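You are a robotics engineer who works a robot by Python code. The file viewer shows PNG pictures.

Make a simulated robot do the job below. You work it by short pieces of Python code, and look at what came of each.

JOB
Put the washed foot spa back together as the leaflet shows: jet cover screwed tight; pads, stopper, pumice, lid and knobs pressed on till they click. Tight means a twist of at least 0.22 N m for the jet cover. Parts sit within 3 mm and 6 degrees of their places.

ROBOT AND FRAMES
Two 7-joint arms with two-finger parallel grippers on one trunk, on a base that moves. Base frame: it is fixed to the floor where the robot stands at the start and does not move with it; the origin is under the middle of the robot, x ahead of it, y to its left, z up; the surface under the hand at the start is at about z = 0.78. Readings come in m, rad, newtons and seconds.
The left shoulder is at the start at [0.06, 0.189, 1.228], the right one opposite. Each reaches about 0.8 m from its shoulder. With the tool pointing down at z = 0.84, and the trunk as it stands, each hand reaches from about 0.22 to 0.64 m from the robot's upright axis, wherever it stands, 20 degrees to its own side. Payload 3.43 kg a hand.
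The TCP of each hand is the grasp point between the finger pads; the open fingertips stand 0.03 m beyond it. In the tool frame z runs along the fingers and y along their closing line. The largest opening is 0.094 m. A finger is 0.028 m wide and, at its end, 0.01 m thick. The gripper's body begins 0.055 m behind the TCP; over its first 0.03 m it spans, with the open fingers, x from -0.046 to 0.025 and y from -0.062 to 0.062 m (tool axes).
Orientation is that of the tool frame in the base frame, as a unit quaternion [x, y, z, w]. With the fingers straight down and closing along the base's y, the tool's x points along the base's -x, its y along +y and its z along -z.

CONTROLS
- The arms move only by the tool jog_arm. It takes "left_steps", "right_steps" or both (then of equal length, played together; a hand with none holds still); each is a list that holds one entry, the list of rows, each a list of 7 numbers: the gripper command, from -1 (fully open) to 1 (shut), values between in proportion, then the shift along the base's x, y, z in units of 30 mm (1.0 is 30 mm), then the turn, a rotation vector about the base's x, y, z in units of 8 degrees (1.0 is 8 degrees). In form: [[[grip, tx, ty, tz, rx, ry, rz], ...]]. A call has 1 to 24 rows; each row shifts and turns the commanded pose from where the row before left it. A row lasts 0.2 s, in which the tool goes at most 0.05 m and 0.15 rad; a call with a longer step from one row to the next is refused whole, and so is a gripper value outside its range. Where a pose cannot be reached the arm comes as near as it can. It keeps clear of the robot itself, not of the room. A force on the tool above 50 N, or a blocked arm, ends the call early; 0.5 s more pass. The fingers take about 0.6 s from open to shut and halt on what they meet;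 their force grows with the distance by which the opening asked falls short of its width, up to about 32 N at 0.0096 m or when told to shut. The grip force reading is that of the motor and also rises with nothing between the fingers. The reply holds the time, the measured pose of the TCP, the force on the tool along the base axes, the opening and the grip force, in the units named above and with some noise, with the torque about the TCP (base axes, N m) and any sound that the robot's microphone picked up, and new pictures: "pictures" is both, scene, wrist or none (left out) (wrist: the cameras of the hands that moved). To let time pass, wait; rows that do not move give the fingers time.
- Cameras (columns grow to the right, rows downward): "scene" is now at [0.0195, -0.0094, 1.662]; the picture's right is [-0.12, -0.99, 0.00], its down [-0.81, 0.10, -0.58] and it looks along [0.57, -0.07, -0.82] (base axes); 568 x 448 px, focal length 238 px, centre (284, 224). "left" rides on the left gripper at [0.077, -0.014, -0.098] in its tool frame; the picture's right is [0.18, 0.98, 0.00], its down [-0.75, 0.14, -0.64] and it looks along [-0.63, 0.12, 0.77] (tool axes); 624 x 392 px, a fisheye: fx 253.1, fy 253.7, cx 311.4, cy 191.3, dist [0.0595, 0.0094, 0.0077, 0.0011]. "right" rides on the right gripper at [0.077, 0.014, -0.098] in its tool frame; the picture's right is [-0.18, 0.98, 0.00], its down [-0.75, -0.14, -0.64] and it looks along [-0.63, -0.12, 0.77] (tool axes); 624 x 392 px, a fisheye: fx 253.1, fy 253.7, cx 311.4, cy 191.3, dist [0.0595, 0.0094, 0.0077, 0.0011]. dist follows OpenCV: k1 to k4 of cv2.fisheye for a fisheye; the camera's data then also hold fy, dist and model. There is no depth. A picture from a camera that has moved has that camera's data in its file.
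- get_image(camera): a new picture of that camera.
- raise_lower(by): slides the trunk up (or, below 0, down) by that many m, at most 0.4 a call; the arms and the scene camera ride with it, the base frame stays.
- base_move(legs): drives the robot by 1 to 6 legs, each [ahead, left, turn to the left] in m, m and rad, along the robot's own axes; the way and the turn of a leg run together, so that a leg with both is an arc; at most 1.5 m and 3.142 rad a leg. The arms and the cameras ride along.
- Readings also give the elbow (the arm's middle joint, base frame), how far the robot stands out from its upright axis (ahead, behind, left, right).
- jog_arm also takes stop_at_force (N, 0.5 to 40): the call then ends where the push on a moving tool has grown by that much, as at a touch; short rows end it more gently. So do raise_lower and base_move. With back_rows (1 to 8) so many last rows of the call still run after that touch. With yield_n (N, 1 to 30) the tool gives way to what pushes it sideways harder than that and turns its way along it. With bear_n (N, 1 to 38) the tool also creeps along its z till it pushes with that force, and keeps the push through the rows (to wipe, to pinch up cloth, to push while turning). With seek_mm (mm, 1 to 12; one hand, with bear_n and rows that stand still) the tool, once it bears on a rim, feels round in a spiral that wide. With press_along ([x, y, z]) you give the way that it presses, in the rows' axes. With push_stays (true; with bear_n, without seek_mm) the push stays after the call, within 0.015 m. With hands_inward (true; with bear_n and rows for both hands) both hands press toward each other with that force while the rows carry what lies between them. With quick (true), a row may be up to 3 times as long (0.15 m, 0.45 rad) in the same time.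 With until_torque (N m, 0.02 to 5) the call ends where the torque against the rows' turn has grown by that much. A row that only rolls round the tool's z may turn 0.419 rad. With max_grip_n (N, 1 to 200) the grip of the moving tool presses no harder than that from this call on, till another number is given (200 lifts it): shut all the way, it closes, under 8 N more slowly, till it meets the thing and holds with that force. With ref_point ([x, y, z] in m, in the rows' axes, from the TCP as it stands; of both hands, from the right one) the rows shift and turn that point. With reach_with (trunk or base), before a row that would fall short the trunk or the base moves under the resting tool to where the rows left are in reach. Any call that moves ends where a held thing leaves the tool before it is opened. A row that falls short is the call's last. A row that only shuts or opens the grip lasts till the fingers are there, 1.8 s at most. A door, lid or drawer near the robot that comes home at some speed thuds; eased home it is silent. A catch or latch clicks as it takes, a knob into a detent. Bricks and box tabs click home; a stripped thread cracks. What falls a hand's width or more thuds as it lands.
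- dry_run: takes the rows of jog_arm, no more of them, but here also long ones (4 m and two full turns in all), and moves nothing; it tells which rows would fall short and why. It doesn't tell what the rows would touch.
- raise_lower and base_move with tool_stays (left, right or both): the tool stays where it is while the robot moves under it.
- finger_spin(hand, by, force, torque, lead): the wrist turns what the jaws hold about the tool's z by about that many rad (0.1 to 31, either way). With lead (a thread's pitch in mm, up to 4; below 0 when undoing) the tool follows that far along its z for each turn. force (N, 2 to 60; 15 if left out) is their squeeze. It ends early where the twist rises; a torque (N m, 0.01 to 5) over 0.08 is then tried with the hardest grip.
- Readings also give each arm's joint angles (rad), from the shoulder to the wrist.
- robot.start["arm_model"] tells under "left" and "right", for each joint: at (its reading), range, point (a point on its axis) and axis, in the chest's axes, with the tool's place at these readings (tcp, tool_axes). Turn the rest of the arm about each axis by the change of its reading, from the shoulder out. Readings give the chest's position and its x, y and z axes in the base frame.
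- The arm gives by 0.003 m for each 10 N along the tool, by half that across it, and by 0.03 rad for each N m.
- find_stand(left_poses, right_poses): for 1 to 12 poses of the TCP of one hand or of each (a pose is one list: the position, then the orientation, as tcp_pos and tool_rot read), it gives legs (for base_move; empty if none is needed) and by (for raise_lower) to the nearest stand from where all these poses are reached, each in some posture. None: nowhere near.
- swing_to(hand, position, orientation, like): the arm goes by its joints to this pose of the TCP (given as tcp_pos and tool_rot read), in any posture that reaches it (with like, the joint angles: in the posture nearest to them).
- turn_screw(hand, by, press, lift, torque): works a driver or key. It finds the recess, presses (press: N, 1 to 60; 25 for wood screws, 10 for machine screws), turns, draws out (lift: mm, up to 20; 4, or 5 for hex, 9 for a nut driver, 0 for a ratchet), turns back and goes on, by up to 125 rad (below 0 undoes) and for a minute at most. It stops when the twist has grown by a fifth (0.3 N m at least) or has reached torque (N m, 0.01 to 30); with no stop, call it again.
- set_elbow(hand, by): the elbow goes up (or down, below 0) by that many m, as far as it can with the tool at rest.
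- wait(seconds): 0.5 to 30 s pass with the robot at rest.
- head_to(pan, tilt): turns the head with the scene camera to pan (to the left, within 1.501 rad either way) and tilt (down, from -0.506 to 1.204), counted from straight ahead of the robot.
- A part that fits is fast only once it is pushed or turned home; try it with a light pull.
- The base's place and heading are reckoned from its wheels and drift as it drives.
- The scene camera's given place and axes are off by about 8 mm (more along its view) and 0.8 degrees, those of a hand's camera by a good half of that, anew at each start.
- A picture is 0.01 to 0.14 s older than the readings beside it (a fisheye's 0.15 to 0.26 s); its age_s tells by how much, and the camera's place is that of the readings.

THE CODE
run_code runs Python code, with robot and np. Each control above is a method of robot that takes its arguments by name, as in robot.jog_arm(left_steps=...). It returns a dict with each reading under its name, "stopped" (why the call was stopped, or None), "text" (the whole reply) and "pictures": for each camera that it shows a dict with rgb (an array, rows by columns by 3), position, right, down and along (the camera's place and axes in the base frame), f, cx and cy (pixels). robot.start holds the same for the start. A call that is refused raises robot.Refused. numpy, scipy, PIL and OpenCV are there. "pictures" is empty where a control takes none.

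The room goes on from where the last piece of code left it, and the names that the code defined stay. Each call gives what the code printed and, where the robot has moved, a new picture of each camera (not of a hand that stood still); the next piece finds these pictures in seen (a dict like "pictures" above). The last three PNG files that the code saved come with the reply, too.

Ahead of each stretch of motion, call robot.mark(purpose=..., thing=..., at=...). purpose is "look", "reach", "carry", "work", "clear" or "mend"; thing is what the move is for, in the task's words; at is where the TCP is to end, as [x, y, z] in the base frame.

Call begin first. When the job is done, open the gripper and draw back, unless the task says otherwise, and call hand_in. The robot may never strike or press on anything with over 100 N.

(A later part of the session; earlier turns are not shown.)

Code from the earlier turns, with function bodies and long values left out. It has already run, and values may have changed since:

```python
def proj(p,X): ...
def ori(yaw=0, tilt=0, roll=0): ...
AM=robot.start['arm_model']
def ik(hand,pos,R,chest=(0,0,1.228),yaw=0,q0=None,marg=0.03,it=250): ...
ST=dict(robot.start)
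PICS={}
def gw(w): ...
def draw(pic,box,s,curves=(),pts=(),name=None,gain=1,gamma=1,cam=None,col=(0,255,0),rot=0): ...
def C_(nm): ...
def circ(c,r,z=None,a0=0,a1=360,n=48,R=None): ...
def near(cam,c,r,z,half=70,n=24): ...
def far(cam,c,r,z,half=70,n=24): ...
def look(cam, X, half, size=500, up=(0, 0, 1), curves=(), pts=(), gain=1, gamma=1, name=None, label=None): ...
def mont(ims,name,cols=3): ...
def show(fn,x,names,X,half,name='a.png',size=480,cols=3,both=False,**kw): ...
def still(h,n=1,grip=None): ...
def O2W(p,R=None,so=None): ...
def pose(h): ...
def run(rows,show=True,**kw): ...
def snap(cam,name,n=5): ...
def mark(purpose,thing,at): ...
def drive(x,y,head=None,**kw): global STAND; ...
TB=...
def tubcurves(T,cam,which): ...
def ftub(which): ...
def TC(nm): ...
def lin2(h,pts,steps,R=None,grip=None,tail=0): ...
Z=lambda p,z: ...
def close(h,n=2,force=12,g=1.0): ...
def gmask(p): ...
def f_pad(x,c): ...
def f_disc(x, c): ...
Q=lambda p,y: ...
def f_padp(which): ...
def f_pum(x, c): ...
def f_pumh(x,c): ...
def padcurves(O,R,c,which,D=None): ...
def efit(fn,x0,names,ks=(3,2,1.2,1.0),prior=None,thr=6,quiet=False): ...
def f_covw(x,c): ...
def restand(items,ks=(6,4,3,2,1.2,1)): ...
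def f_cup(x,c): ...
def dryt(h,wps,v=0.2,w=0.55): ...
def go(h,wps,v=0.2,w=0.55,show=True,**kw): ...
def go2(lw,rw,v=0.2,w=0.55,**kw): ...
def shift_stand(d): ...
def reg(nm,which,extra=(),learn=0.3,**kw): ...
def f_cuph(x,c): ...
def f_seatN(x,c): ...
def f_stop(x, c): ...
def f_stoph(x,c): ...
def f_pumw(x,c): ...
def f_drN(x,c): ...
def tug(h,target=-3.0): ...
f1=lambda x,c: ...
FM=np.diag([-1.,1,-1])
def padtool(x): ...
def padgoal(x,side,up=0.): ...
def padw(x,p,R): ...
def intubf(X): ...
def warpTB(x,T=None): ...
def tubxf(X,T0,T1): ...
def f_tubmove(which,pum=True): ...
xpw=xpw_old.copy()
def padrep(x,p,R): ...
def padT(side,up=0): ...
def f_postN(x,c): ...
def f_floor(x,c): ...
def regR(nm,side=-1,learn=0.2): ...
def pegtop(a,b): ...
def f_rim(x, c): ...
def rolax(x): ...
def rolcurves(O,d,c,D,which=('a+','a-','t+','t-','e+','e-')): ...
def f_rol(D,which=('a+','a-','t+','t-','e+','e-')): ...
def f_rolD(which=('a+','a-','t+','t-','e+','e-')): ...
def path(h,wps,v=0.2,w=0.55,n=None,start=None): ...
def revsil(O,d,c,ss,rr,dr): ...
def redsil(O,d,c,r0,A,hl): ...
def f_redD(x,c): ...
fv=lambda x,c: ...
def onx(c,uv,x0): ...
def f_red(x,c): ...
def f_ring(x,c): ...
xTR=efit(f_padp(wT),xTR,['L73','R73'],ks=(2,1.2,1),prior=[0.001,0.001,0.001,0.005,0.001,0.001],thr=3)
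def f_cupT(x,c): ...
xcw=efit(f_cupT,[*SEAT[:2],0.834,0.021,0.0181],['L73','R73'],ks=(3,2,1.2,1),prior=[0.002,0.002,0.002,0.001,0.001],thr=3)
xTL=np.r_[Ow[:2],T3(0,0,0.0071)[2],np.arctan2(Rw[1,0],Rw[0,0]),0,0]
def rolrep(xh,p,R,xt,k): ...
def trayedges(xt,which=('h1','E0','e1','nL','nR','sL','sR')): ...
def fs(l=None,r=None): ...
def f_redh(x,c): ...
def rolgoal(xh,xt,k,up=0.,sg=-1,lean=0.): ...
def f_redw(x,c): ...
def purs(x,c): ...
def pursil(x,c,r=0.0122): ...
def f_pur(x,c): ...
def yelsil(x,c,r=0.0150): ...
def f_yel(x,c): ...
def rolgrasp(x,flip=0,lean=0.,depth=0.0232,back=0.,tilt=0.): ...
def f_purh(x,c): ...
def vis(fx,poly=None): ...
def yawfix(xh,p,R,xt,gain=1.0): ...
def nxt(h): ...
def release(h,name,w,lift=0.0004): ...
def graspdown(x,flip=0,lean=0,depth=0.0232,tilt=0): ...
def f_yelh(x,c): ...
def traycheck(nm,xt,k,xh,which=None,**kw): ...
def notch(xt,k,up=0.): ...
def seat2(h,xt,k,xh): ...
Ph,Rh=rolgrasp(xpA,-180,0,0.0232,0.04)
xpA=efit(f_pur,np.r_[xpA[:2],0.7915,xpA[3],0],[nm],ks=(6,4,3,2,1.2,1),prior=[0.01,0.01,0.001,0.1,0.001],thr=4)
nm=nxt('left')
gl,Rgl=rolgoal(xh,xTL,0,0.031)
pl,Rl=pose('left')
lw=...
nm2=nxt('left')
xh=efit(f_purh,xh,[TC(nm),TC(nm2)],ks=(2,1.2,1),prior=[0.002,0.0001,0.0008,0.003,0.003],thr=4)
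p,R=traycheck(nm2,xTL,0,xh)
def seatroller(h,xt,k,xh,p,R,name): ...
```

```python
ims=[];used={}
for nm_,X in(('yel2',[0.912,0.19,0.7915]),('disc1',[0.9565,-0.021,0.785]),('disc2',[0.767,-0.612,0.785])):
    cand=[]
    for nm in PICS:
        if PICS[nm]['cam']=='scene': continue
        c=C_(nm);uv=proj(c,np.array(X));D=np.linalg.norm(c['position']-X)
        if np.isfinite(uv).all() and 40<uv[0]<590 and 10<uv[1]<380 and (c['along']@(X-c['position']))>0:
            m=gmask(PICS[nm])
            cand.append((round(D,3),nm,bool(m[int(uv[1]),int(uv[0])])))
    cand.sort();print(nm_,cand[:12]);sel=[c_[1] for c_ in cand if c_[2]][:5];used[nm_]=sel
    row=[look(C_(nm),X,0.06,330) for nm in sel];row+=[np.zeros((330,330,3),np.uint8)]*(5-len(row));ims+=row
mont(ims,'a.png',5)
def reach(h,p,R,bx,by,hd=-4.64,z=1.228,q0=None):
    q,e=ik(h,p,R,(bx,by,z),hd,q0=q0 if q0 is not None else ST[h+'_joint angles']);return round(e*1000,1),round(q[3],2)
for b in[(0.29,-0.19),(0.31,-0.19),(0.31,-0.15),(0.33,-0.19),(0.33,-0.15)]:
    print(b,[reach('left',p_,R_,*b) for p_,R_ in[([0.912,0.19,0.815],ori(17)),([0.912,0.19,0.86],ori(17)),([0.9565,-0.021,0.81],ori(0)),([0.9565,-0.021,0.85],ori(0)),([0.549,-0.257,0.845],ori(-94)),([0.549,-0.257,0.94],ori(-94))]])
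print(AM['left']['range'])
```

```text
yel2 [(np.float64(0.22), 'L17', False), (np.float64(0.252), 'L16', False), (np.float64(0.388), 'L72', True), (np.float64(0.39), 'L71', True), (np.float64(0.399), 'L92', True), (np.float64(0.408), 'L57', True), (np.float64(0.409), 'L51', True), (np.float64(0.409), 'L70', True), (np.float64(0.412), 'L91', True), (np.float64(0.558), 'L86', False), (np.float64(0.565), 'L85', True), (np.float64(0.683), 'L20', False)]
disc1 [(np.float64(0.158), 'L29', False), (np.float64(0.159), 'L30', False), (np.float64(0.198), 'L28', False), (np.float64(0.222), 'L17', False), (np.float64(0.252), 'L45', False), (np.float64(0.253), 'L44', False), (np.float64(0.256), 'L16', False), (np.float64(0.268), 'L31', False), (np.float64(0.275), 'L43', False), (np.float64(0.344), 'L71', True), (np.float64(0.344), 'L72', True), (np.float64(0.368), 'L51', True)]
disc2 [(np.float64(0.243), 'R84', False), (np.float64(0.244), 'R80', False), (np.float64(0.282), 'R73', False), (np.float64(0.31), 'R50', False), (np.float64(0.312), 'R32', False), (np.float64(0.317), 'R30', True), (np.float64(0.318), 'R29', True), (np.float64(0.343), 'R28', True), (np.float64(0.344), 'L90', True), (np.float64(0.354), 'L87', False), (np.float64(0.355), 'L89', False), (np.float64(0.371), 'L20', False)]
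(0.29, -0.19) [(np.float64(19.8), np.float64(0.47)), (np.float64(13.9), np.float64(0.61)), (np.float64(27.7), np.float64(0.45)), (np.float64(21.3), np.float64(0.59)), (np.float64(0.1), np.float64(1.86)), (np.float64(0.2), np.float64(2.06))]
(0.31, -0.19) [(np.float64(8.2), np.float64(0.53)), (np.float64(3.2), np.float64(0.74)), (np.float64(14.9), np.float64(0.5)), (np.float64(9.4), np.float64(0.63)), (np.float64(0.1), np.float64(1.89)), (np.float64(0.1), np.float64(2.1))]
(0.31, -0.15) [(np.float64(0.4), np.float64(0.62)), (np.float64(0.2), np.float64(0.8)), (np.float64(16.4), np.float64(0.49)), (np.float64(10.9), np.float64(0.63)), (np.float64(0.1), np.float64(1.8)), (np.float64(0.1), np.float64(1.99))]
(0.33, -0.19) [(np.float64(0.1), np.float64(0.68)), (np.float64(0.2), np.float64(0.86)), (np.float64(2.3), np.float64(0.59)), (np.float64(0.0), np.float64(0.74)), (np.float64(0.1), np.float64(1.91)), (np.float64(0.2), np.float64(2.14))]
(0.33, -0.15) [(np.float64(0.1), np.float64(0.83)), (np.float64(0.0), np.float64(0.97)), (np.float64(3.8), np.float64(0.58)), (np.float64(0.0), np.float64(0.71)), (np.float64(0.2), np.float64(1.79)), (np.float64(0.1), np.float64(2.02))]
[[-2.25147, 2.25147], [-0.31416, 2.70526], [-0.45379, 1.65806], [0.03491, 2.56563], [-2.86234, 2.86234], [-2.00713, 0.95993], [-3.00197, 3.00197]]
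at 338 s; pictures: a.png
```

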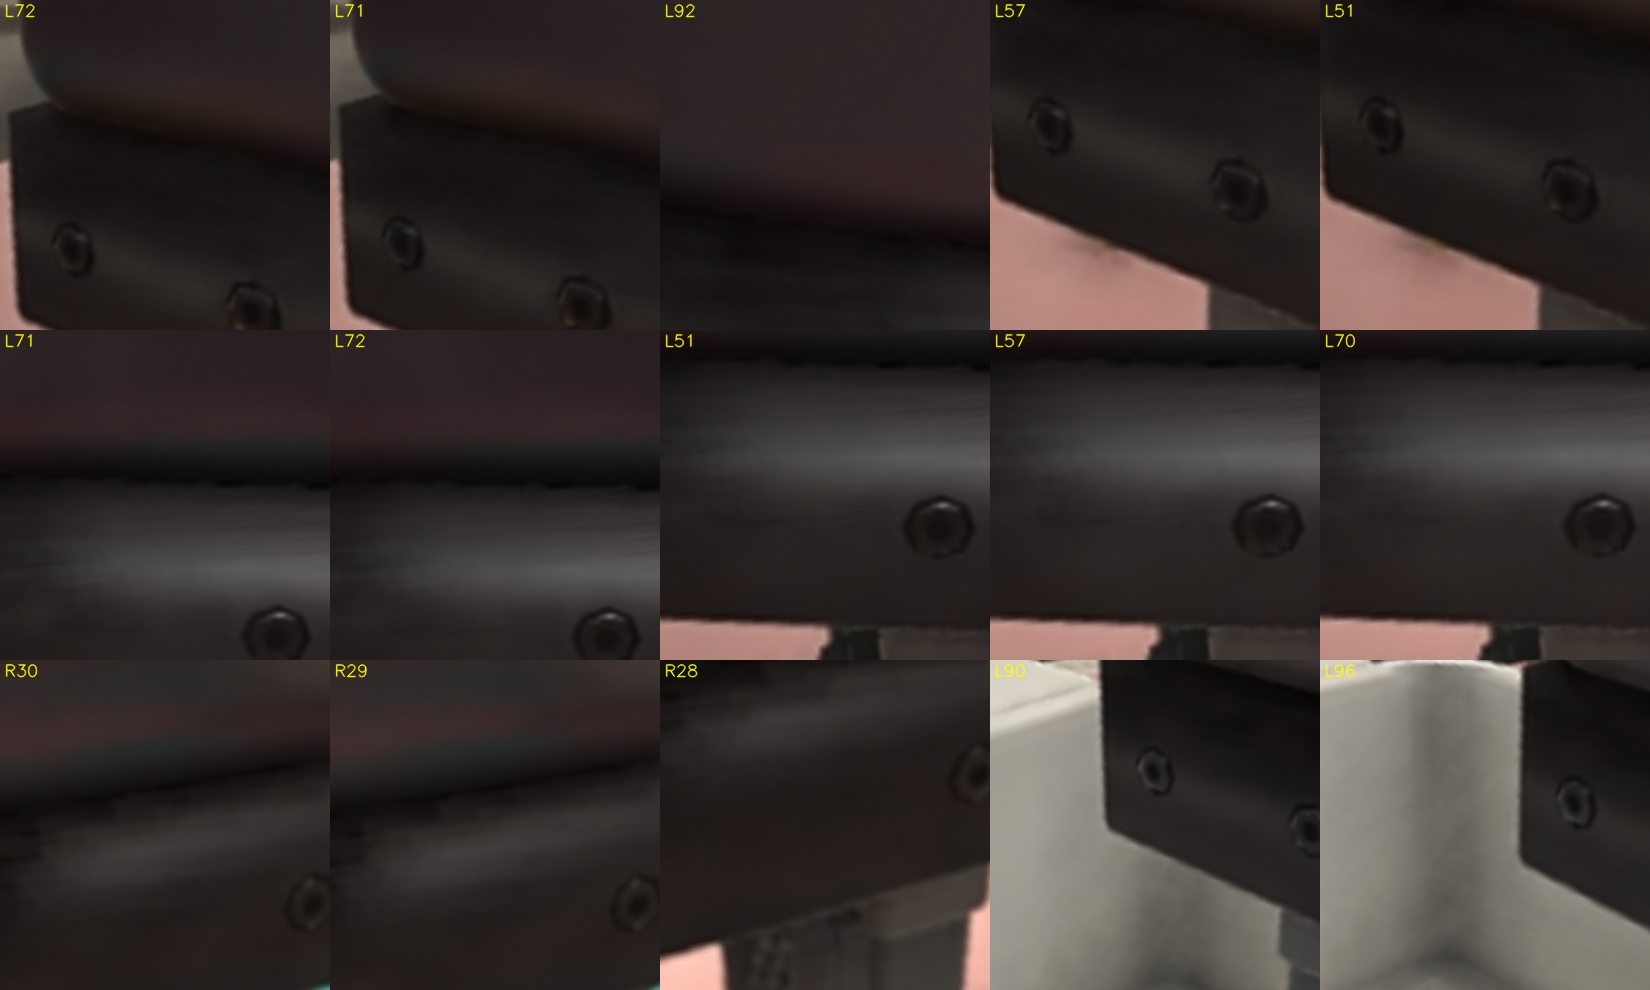

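```python
xy2=efit(f_yel,[0.912,0.19,0.7915,np.radians(17),0],['L16','L17'],ks=(8,6,4,3,2,1.2,1),prior=[0.01,0.01,0.001,0.2,0.001],thr=4)
xd1=efit(f_disc,[0.9565,-0.021,0.776,0.786,0.025,0.025],['L28','L29','L44'],ks=(5,4,3,2,1.2,1),prior=[0.01,0.01,0.001,0.005,0.003,0.003],thr=4)
xd2=efit(f_disc,[0.767,-0.612,0.776,0.786,0.025,0.025],['R84','R73','R50'],ks=(5,4,3,2,1.2,1),prior=[0.01,0.01,0.001,0.005,0.003,0.003],thr=4)
ims=[look(C_(nm),x[:3],hf_,400,curves=f(x,C_(nm))) for nm,x,f,hf_ in(('L16',xy2,f_yel,0.06),('L17',xy2,f_yel,0.06),('L29',xd1,f_disc,0.04),('L44',xd1,f_disc,0.04),('R84',xd2,f_disc,0.04),('R73',xd2,f_disc,0.04))]
ims+=[look(C_('L29'),xd1[:3],0.04,400),look(C_('L45'),xd1[:3],0.04,400)]
mont(ims,'a.png',4)
for b in[(0.335,-0.17),(0.345,-0.17)]:
    print(b,[reach('left',p_,R_,*b) for p_,R_ in[([*xy2[:2],0.815],ori(17)),([0.9565,-0.021,0.81],ori(0)),([0.549,-0.257,0.845],ori(-94)),([0.549,-0.257,0.94],ori(-94))]],reach('right',[0.767,-0.612,0.81],ori(-140),*b))
```

```text
fit [ 0.9082  0.1861  0.7917  0.3265 -0.0001] n 121 of 168 mad px 0.32
fit [ 0.9586 -0.0203  0.7746  0.787   0.0257  0.0262] n 126 of 144 mad px 0.29
fit [ 0.7699 -0.6123  0.7787  0.7804  0.0244  0.0275] n 132 of 144 mad px 0.24
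(0.335, -0.17) [(np.float64(0.1), np.float64(0.86)), (np.float64(0.1), np.float64(0.58)), (np.float64(0.1), np.float64(1.87)), (np.float64(0.1), np.float64(2.09))] (np.float64(0.0), np.float64(0.97))
(0.345, -0.17) [(np.float64(0.0), np.float64(0.93)), (np.float64(0.0), np.float64(0.73)), (np.float64(0.1), np.float64(1.88)), (np.float64(0.2), np.float64(2.11))] (np.float64(0.0), np.float64(1.0))
at 338 s; pictures: a.png
```

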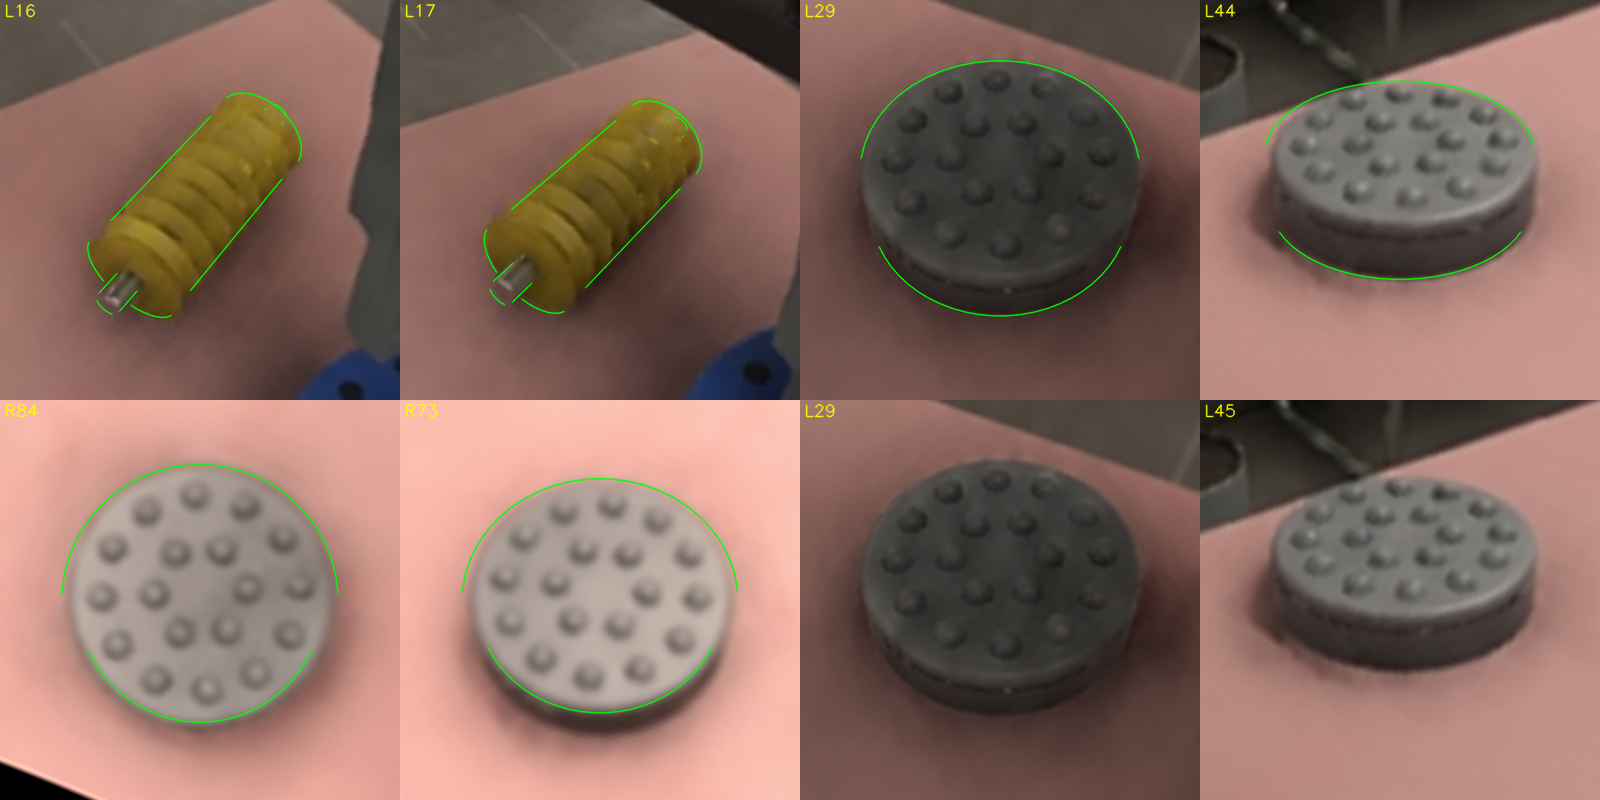

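```python
r=release('left','purple roller',0.04,0.0007)
pl,Rl=pose('left');Ph,Rh=rolgrasp(xy2,0,0,0.0232,0.05)
bx,by,bh=ST['robot x, y, heading'];b0=O2W([bx,by,0]) if 'O2W' in globals() else None;print(b0)
MID=np.array([0.338,-0.17]);dd=np.r_[MID-b0[:2],0];Pp=Ph-dd;print(Pp)
lw=[(Z(pl,0.91),ori(-93),None),(np.array([0.61,-0.21,0.942]),ori(-83),None),(np.array([0.72,0.04,0.92]),ori(-10),gw(0.048)),(Pp,Rh,None)]
mark('reach','yellow roller',rolgrasp(xy2)[0])
r=go('left',lw,0.22,0.65)
r=drive(*MID,tool_stays='right')
nl=nxt('left');nr=nxt('right');snap('scene','S104')
print(pose('left')[0],pose('right')[0])
```

```text
time_s: 338.4 | left_tcp_pos: [0.5964, -0.2586, 0.8466] | left_tool_rot: [0.729, 0.685, 0.003, -0.001] | left_force: [0.2, -0.5, 0.2] | left_mean force: [-0.3, -0.14, 0.2] | left_wrist_torque: [0.02, 0.0, -0.01] | left_gripper_width: 0.0401 | left_finger_force: 0.1 | left_joint angles: [-0.52, 1.063, 0.244, 1.644, -0.03, 0.188, -1.002] | stops so far: 1, the hardest at 65 N
[ 0.1953 -0.2244  0.    ]
[0.7667 0.1314 0.8649]
time_s: 343.2 | left_tcp_pos: [0.7703, 0.1313, 0.8656] | left_tool_rot: [-0.166, 0.986, 0.003, 0.002] | left_force: [0.2, -0.9, -0.3] | left_wrist_torque: [0.0, 0.01, -0.01] | left_gripper_width: 0.048 | left_finger_force: 0.0 | left_joint angles: [0.414, 1.361, 0.03, 1.042, -0.007, 0.703, 0.005] | stops so far: 1, the hardest at 65 N
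time_s: 347.0 | left_tcp_pos: [0.912, 0.1873, 0.8648] | left_tool_rot: [-0.168, 0.986, 0.003, 0.002] | left_force: [0.3, 0.3, 0.6] | left_wrist_torque: [-0.01, 0.0, 0.0] | left_gripper_width: 0.048 | left_finger_force: 0.0 | left_joint angles: [0.412, 1.361, 0.028, 1.04, -0.007, 0.705, 0.007] | right_tcp_pos: [0.7384, -0.6131, 0.9312] | right_tool_rot: [0.938, 0.347, 0.0, 0.001] | right_force: [0.0, -0.1, -0.5] | right_wrist_torque: [0.03, 0.02, -0.02] | right_gripper_width: 0.07 | right_finger_force: 0.0 | right_joint angles: [0.548, 0.716, 0.576, 1.339, 0.003, 0.511, 1.806] | stops so far: 1, the hardest at 65 N
[0.3445, -0.1682, -0.076] [0.3453, -0.1686, 1.2259] None
[0.9101 0.1846 0.8652] [ 0.7324 -0.6147  0.9317]
at 347 s; pictures: scene, left
```

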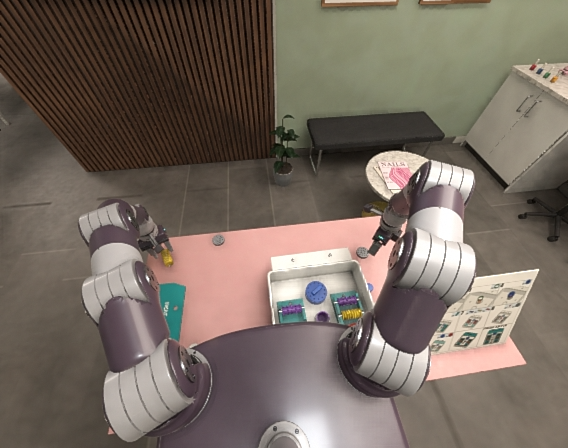

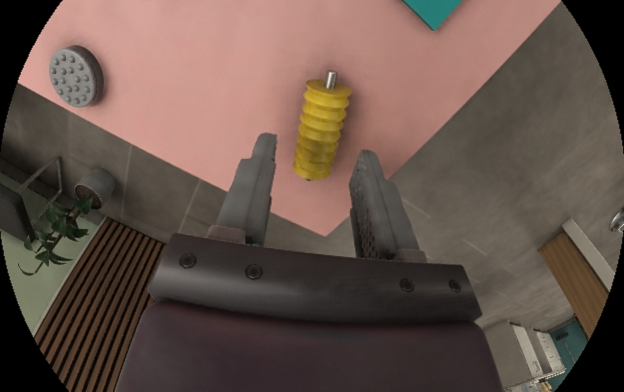

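```python
print(nl,nr)
restand([(nr,[trayedges(xTR,('E0','sL','sR','h1')),(f_cupT,xcw),(ftub(['pinR']),TB),(f_pumw,xpw)]),('S104',[(ftub(['pinL','pinR']),TB),trayedges(xTR,('E0',)),trayedges(xTL,('E0',)),(f_covw,None)])],ks=(5,4,3,2,1.2,1))
c=C_(nr);draw(PICS[nr],(0,0,420,260),3.4,trayedges(xTR,('E0','sL','sR','h1'))[0](xTR,c)+f_cupT(xcw,c)+tubcurves(TB,c,['pinR'])+f_pumw(xpw,c),cam=c,name='a.png')
xy2=efit(f_yel,xy2,[nl],ks=(6,4,3,2,1.2,1),prior=[0.01,0.01,0.001,0.1,0.001],thr=4)
p,R=pose('left');print('roller in tool',R.inv().apply(xy2[:3]-p))
def f_hd(x,c): return [near(c,x,0.0255,x[2]-0.0118,60),far(c,x,0.0252,x[2]-0.0008,88)]
def f_hdT(x,c): return [far(c,x,0.0253,x[2]-0.001,178,40)]
xd2=efit(f_hdT,[0.769,-0.612,0.788],[nr],ks=(5,4,3,2,1.2,1),prior=[0.01,0.01,0.001],thr=4)
xd1=efit(f_hd,[0.9586,-0.0203,0.788],[nl],ks=(5,4,3,2,1.2,1),prior=[0.01,0.01,0.001],thr=4)
mont([look(C_(nm),x[:3],hf_,400,curves=f(x,C_(nm))) for nm,x,f,hf_ in((nl,xy2,f_yel,0.06),(nl,xd1,f_hd,0.04),(nr,xd2,f_hdT,0.04))],'b.png',3)
```

```text
L102 R103
stand 4 [ -3.3  -2.5 -10.2] po [-0.2 -0.1  0.  -1.3  0.6  0.2  0.2  0.1  0.1  0.5 -1.4  0.5] n 276 mad 0.28
fit [ 0.9102  0.1856  0.7912  0.3387 -0.0002] n 67 of 84 mad px 0.27
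roller in tool [0.0014 0.0042 0.0736]
fit [ 0.7682 -0.613   0.7885] n 36 of 40 mad px 0.18
fit [ 0.9561 -0.0184  0.7914] n 47 of 48 mad px 0.22
at 347 s; pictures: a.png, b.png
```

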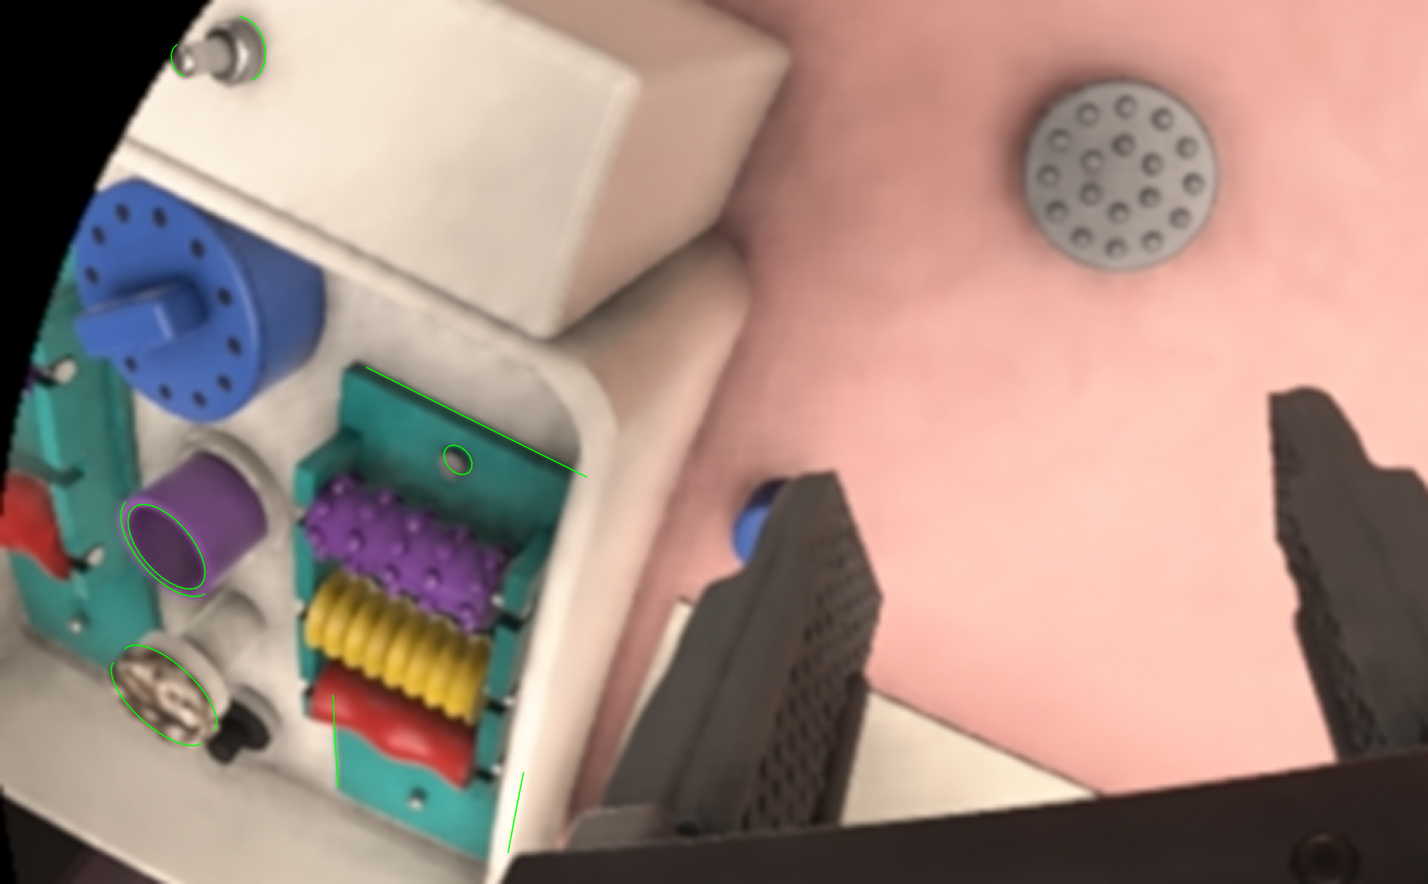

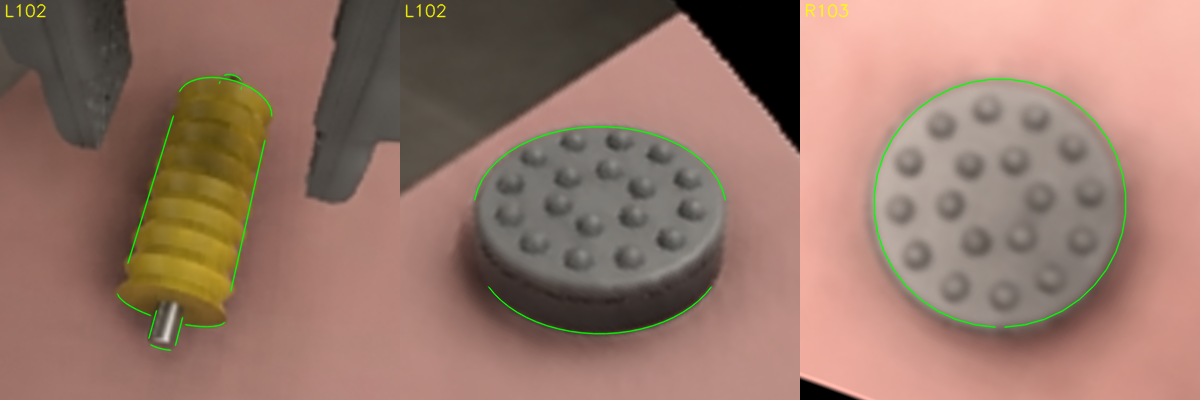

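```python
G,Rg=rolgrasp(xy2);Rd2=ori(-140);Gd2=Z(xd2,0.812)-Rd2.apply([0.002,0,0])
mark('reach','yellow roller and right pad',G)
lrows=lin2('left',[rolgrasp(xy2,back=0.025)[0],G],[0.008,0.008],R=Rg,tail=2)
rrows=lin2('right',[Z(Gd2,0.88),Z(Gd2,0.835)],[0.017,0.012],R=Rd2,tail=1);n=max(len(lrows),len(rrows))
lrows+=still('left',n-len(lrows));rrows+=still('right',n-len(rrows))
print(robot.dry_run(left_steps=[lrows],right_steps=[rrows])['text'][:100])
r=run({'left':lrows,'right':rrows})
nr=nxt('right');nl=nxt('left')
xd2=efit(f_hd,xd2,[nr],ks=(5,4,3,2,1.2,1),prior=[0.01,0.01,0.001],thr=4)
p,R=pose('right');print('disc in tool',R.inv().apply(xd2-p))
x_=efit(f_yel,xy2,[nl],ks=(4,3,2,1.2,1),prior=[0.01,0.01,0.001,0.1,0.001],thr=4)
p,R=pose('left');print('roller in tool',R.inv().apply(x_[:3]-p))
mont([look(C_(nm),x[:3],hf_,500,curves=f(x,C_(nm))) for nm,x,f,hf_ in((nl,x_,f_yel,0.06),(nr,xd2,f_hd,0.045))],'b.png',2)
```

```text
every row is in reach
time_s: 349.1 | left_tcp_pos: [0.9124, 0.19, 0.8131] | left_tool_rot: [-0.173, 0.985, -0.001, -0.002] | left_force: [0.1, 0.5, 0.1] | left_mean force: [0.46, -0.06, -0.09] | left_wrist_torque: [0.01, 0.0, -0.01] | left_gripper_width: 0.048 | left_finger_force: 0.0 | left_joint angles: [0.422, 1.539, 0.005, 0.876, 0.003, 0.721, -0.002] | right_tcp_pos: [0.7727, -0.6106, 0.8348] | right_tool_rot: [0.938, 0.347, 0.0, 0.001] | right_force: [-0.3, 0.5, 0.7] | right_mean force: [0.6, 0.64, -0.12] | right_wrist_torque: [0.02, -0.01, 0.0] | right_gripper_width: 0.07 | right_finger_force: 0.2 | right_joint angles: [0.497, 1.077, 0.515, 1.059, 0.002, 0.489, 1.857] | stops so far: 1, the hardest at 65 N
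fit [ 0.7667 -0.6159  0.7863] n 37 of 48 mad px 0.39
disc in tool [-0.0006  0.0018  0.0488]
fit [ 0.9115  0.1848  0.7915  0.3381 -0.0003] n 56 of 84 mad px 0.21
roller in tool [0.0012 0.0007 0.0217]
at 349 s; pictures: scene, right, left, b.png
```

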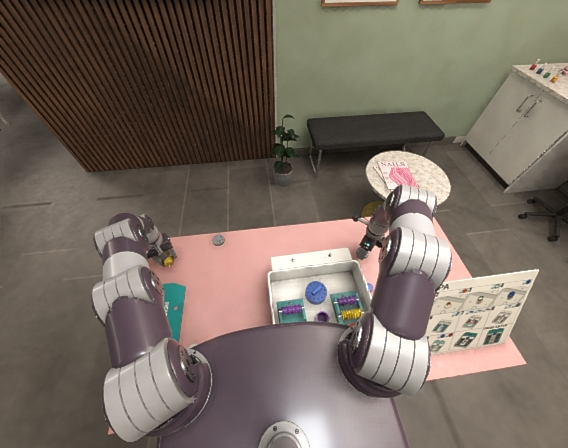

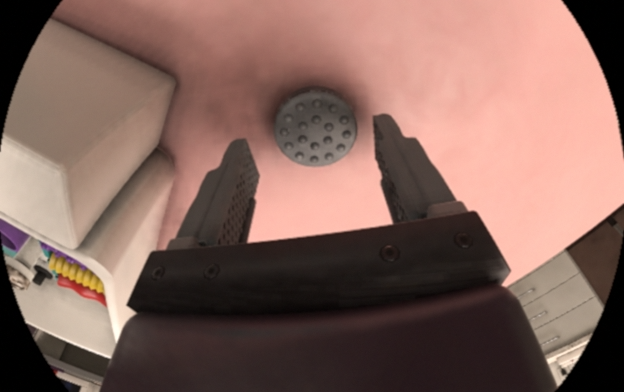

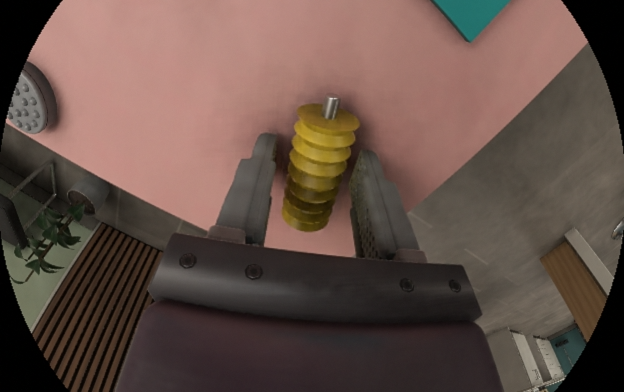

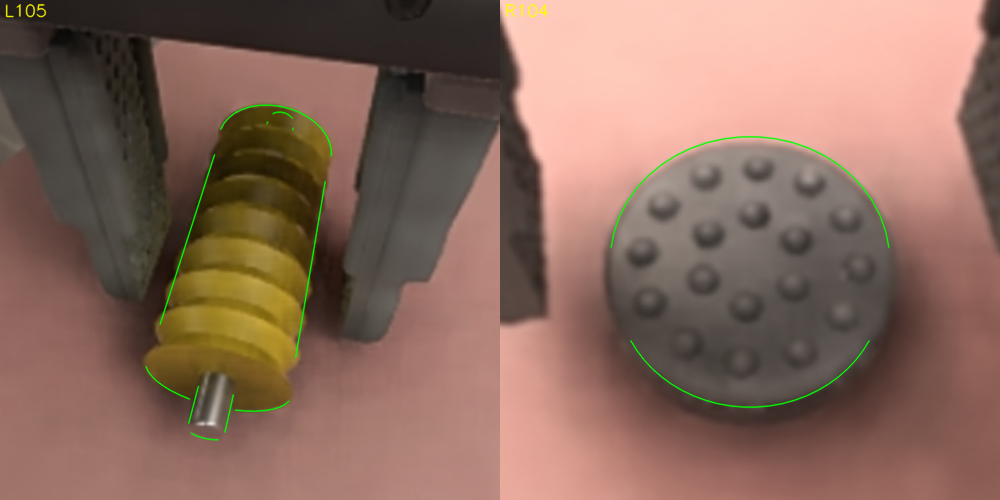

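```python
def f_hdF(x,c): return [far(c,x,0.0254,x[2]-0.0011,100,36)]
xd2=efit(f_hdF,[0.768,-0.614,0.788],[nr],ks=(4,3,2,1.2,1),prior=[0.01,0.01,0.0001],thr=4)
p,R=pose('right');print('disc in tool',R.inv().apply(xd2-p))
Gd2=Z(xd2,0.8125)-Rd2.apply([0.002,0,0])
rrows=lin2('right',[Z(Gd2,0.825),Gd2],[0.005,0.0042],R=Rd2,tail=2)
lrows=still('left',len(rrows),1.0)
r=run({'left':lrows,'right':rrows},max_grip_n=15)
nr=nxt('right');nl=nxt('left')
xd2=efit(f_hdF,xd2,[nr],ks=(4,3,2,1.2,1),prior=[0.01,0.01,0.0001],thr=4)
p,R=pose('right');print('disc in tool',R.inv().apply(xd2-p))
xh=efit(f_yelh,[-0.001,0.0007,-0.0222,0.0,0],[TC(nl)],ks=(4,3,2,1.2,1),prior=[0.003,0.0001,0.0008,0.003,0.003],thr=4)
mont([look(C_(nr),xd2,0.045,500,curves=f_hdF(xd2,C_(nr))+[circ(xd2,0.0195,xd2[2]+0.001),circ(xd2,0.0095,xd2[2]+0.001),near(C_(nr),xd2,0.0255,0.776,70)]),look(TC(nl),xh[:3],0.05,500,curves=f_yelh(xh,TC(nl)))],'b.png',2)
```

```text
fit [ 0.7689 -0.615   0.788 ] n 34 of 36 mad px 0.29
disc in tool [0.0016 0.0025 0.047 ]
time_s: 350.8 | left_tcp_pos: [0.91, 0.1922, 0.8131] | left_tool_rot: [-0.171, 0.985, -0.001, -0.001] | left_force: [0.9, 0.1, 0.2] | left_mean force: [0.28, -0.18, 0.49] | left_wrist_torque: [0.01, -0.04, 0.02] | left_gripper_width: 0.0302 | left_finger_force: 12.6 | left_joint angles: [0.424, 1.539, 0.007, 0.878, 0.005, 0.717, -0.005] | right_tcp_pos: [0.7767, -0.612, 0.811] | right_tool_rot: [0.938, 0.347, 0.0, 0.001] | right_force: [0.4, 0.1, 0.1] | right_mean force: [0.22, 0.09, -0.27] | right_wrist_torque: [0.01, 0.0, 0.01] | right_gripper_width: 0.07 | right_finger_force: 0.0 | right_joint angles: [0.499, 1.168, 0.492, 0.99, 0.002, 0.492, 1.855] | stops so far: 1, the hardest at 65 N
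fit [ 0.769  -0.6143  0.788 ] n 31 of 36 mad px 0.18
disc in tool [ 0.002  -0.0018  0.0235]
fit [-0.0018  0.0007 -0.0211  0.0001  0.0001] n 41 of 52 mad px 0.18
at 351 s; pictures: scene, right, left, b.png
```

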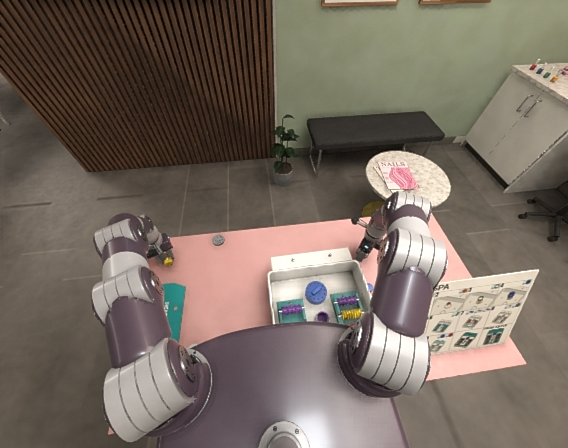

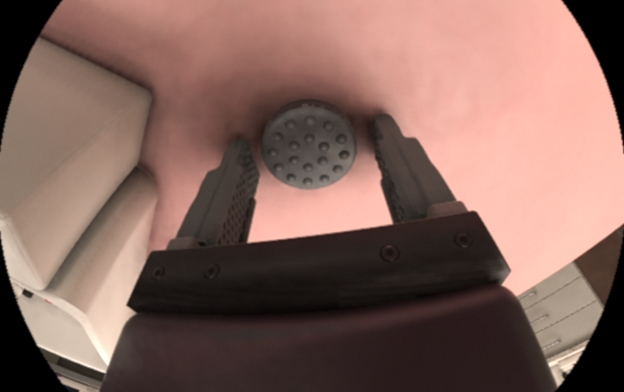

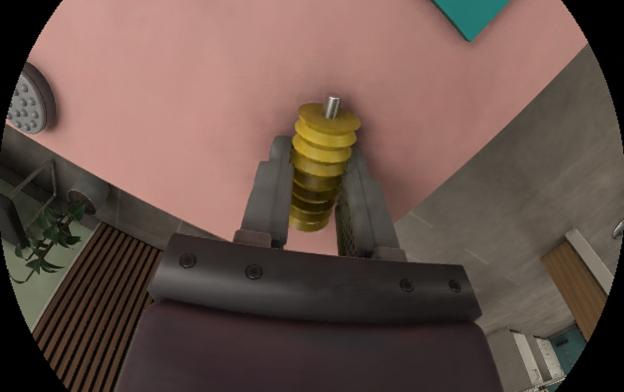

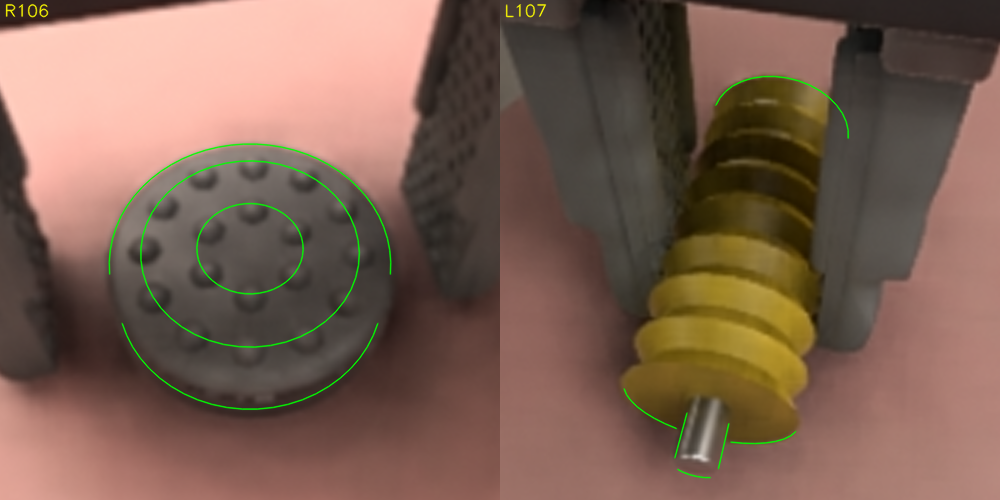

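```python
r=close('right',2,200)
nr=nxt('right');DR0=nr
gl,Rgl=rolgoal(xh,xTL,1,0.035);pl,Rl=pose('left');pr,Rr=pose('right')
lw=[(pl+[-0.005,-0.003,0.05],Rl,None),(np.array([0.78,0.04,0.925]),ori(-25),None),(np.array([0.60,-0.215,0.945]),ori(-88),None),(Z(gl,0.93),Rgl,None),(gl,Rgl,None)]
rw=[(Z(pr,0.90),Rr,None),(np.array([0.76,-0.60,0.935]),ori(-145),None)]
print(dryt('left',lw,0.22,0.6),dryt('right',rw))
```

```text
time_s: 351.8 | right_tcp_pos: [0.7765, -0.6119, 0.811] | right_tool_rot: [0.938, 0.347, -0.001, 0.0] | right_force: [0.7, 0.0, -0.2] | right_mean force: [-0.06, 0.02, 0.09] | right_wrist_torque: [0.01, 0.03, -0.05] | right_gripper_width: 0.0508 | right_finger_force: 32.2 | right_joint angles: [0.499, 1.169, 0.49, 0.988, 0.0, 0.496, 1.859] | stops so far: 1, the hardest at 65 N
every row is in reach every row is in reach
at 352 s; pictures: scene, right
```

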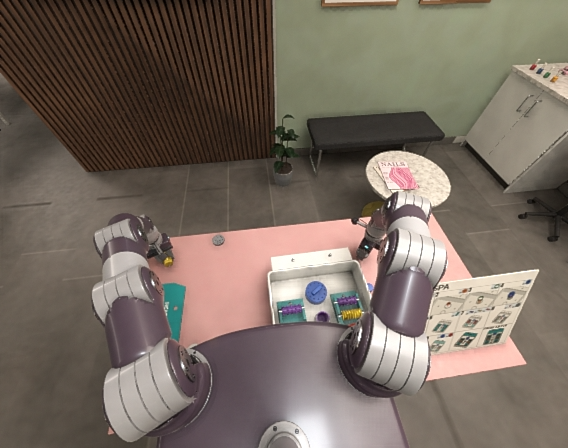

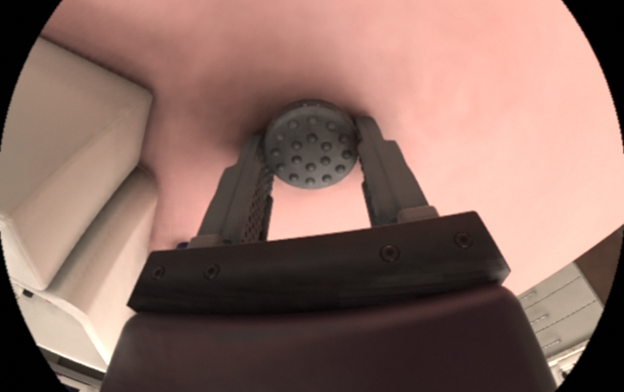

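```python
mark('carry','yellow roller',gl)
r=go2(lw,rw,0.22,0.6)
nl2=nxt('left');nr=nxt('right');DR1=nr
xh=efit(f_yelh,xh,[TC(nl),TC(nl2)],ks=(2,1.2,1),prior=[0.002,0.0001,0.0008,0.003,0.003],thr=4)
WH=('E0','e1','nL','sR')
p,R=traycheck(nl2,xTL,1,xh,learn=0.4)
```

```text
time_s: 357.2 | left_tcp_pos: [0.5506, -0.2573, 0.8791] | left_tool_rot: [0.727, 0.687, 0.0, 0.0] | left_force: [-0.2, 1.2, -0.9] | left_wrist_torque: [-0.01, 0.02, -0.01] | left_gripper_width: 0.0302 | left_finger_force: 12.3 | left_joint angles: [-1.035, 0.787, 0.471, 1.913, -0.023, -0.031, -0.492] | right_tcp_pos: [0.7673, -0.5954, 0.936] | right_tool_rot: [0.952, 0.305, 0.003, -0.004] | right_force: [-0.5, 0.7, -1.1] | right_wrist_torque: [0.0, 0.0, -0.03] | right_gripper_width: 0.0508 | right_finger_force: 31.7 | right_joint angles: [0.48, 0.749, 0.557, 1.274, 0.016, 0.562, 1.953] | stops so far: 1, the hardest at 65 N
fit [-0.0019  0.0008 -0.021   0.0004 -0.0007] n 80 of 104 mad px 0.19
L109 n 121 / 122 mad 0.19 tcp [ 0.5463 -0.2586  0.8786] po mm,mrad [-1.   0.3 -0.8  0.2 -0.2 -1.4]
axle ends rel. notch [[-0.8, -40.1, 36.3], [-1.2, 39.9, 36.3]]
at 357 s; pictures: scene, right, left, a.png
```

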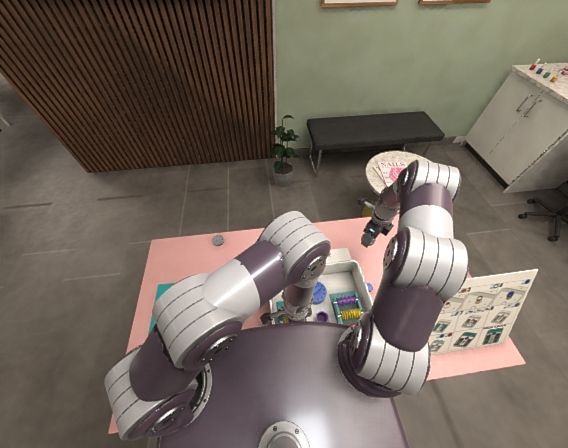

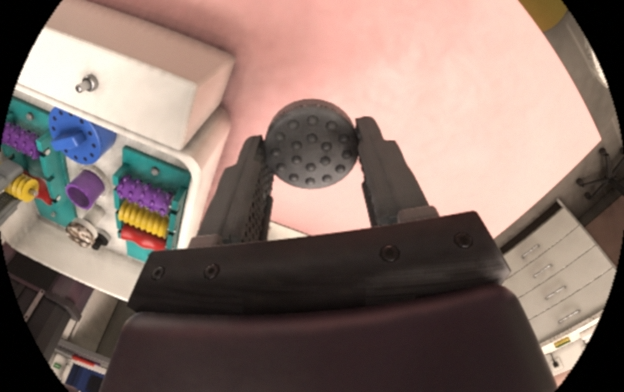

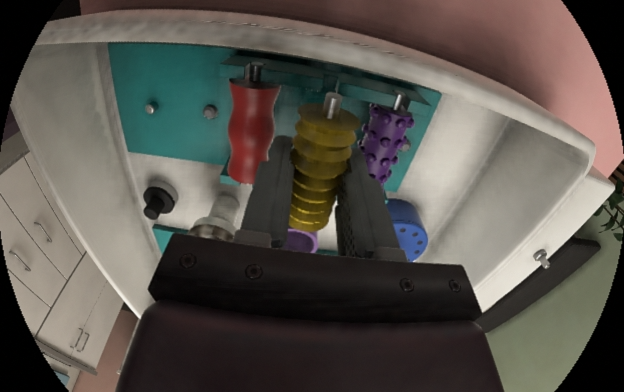

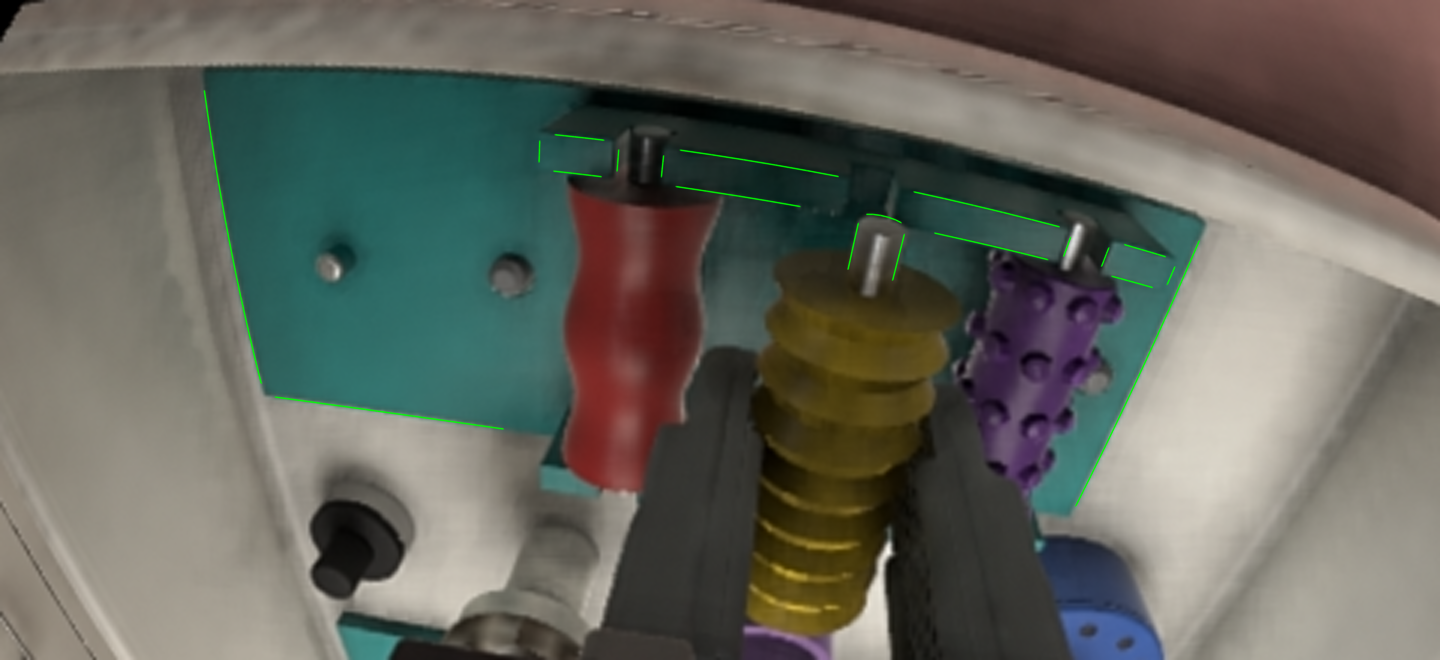

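```python
r=seatroller('left',xTL,1,xh,p,R,'yellow roller')
```

```text
time_s: 359.7 | left_tcp_pos: [0.5518, -0.2565, 0.8571] | left_tool_rot: [0.727, 0.687, 0.001, 0.0] | left_force: [0.3, 0.1, -0.7] | left_wrist_torque: [0.0, 0.02, 0.01] | left_gripper_width: 0.0302 | left_finger_force: 12.7 | left_joint angles: [-1.033, 0.857, 0.487, 1.857, -0.009, -0.061, -0.508] | stops so far: 1, the hardest at 65 N
L111 n 113 / 118 mad 0.13 tcp [ 0.547  -0.2574  0.8564] po mm,mrad [ 0.1  0.8 -0.9  0.5  1.2 -1.2]
axle ends rel. notch [[-0.2, -38.9, 14.0], [-0.6, 41.1, 14.1]]
time_s: 361.5 | left_tcp_pos: [0.5523, -0.2579, 0.8424] | left_tool_rot: [0.73, 0.684, 0.0, -0.002] | left_force: [1.1, 0.6, 3.5] | left_wrist_torque: [0.03, -0.03, -0.01] | left_gripper_width: 0.0302 | left_finger_force: 12.4 | left_joint angles: [-1.033, 0.899, 0.492, 1.82, -0.007, -0.07, -0.518] | stops so far: 1, the hardest at 65 N
L112 n 104 / 117 mad 0.14 tcp [ 0.5474 -0.2579  0.843 ] po mm,mrad [-0.4  1.4 -0.   3.1  2.1 -0.6]
axle ends rel. notch [[-0.1, -39.3, 0.5], [0.1, 40.7, 0.8]]
at 362 s; pictures: scene, left, a.png
```

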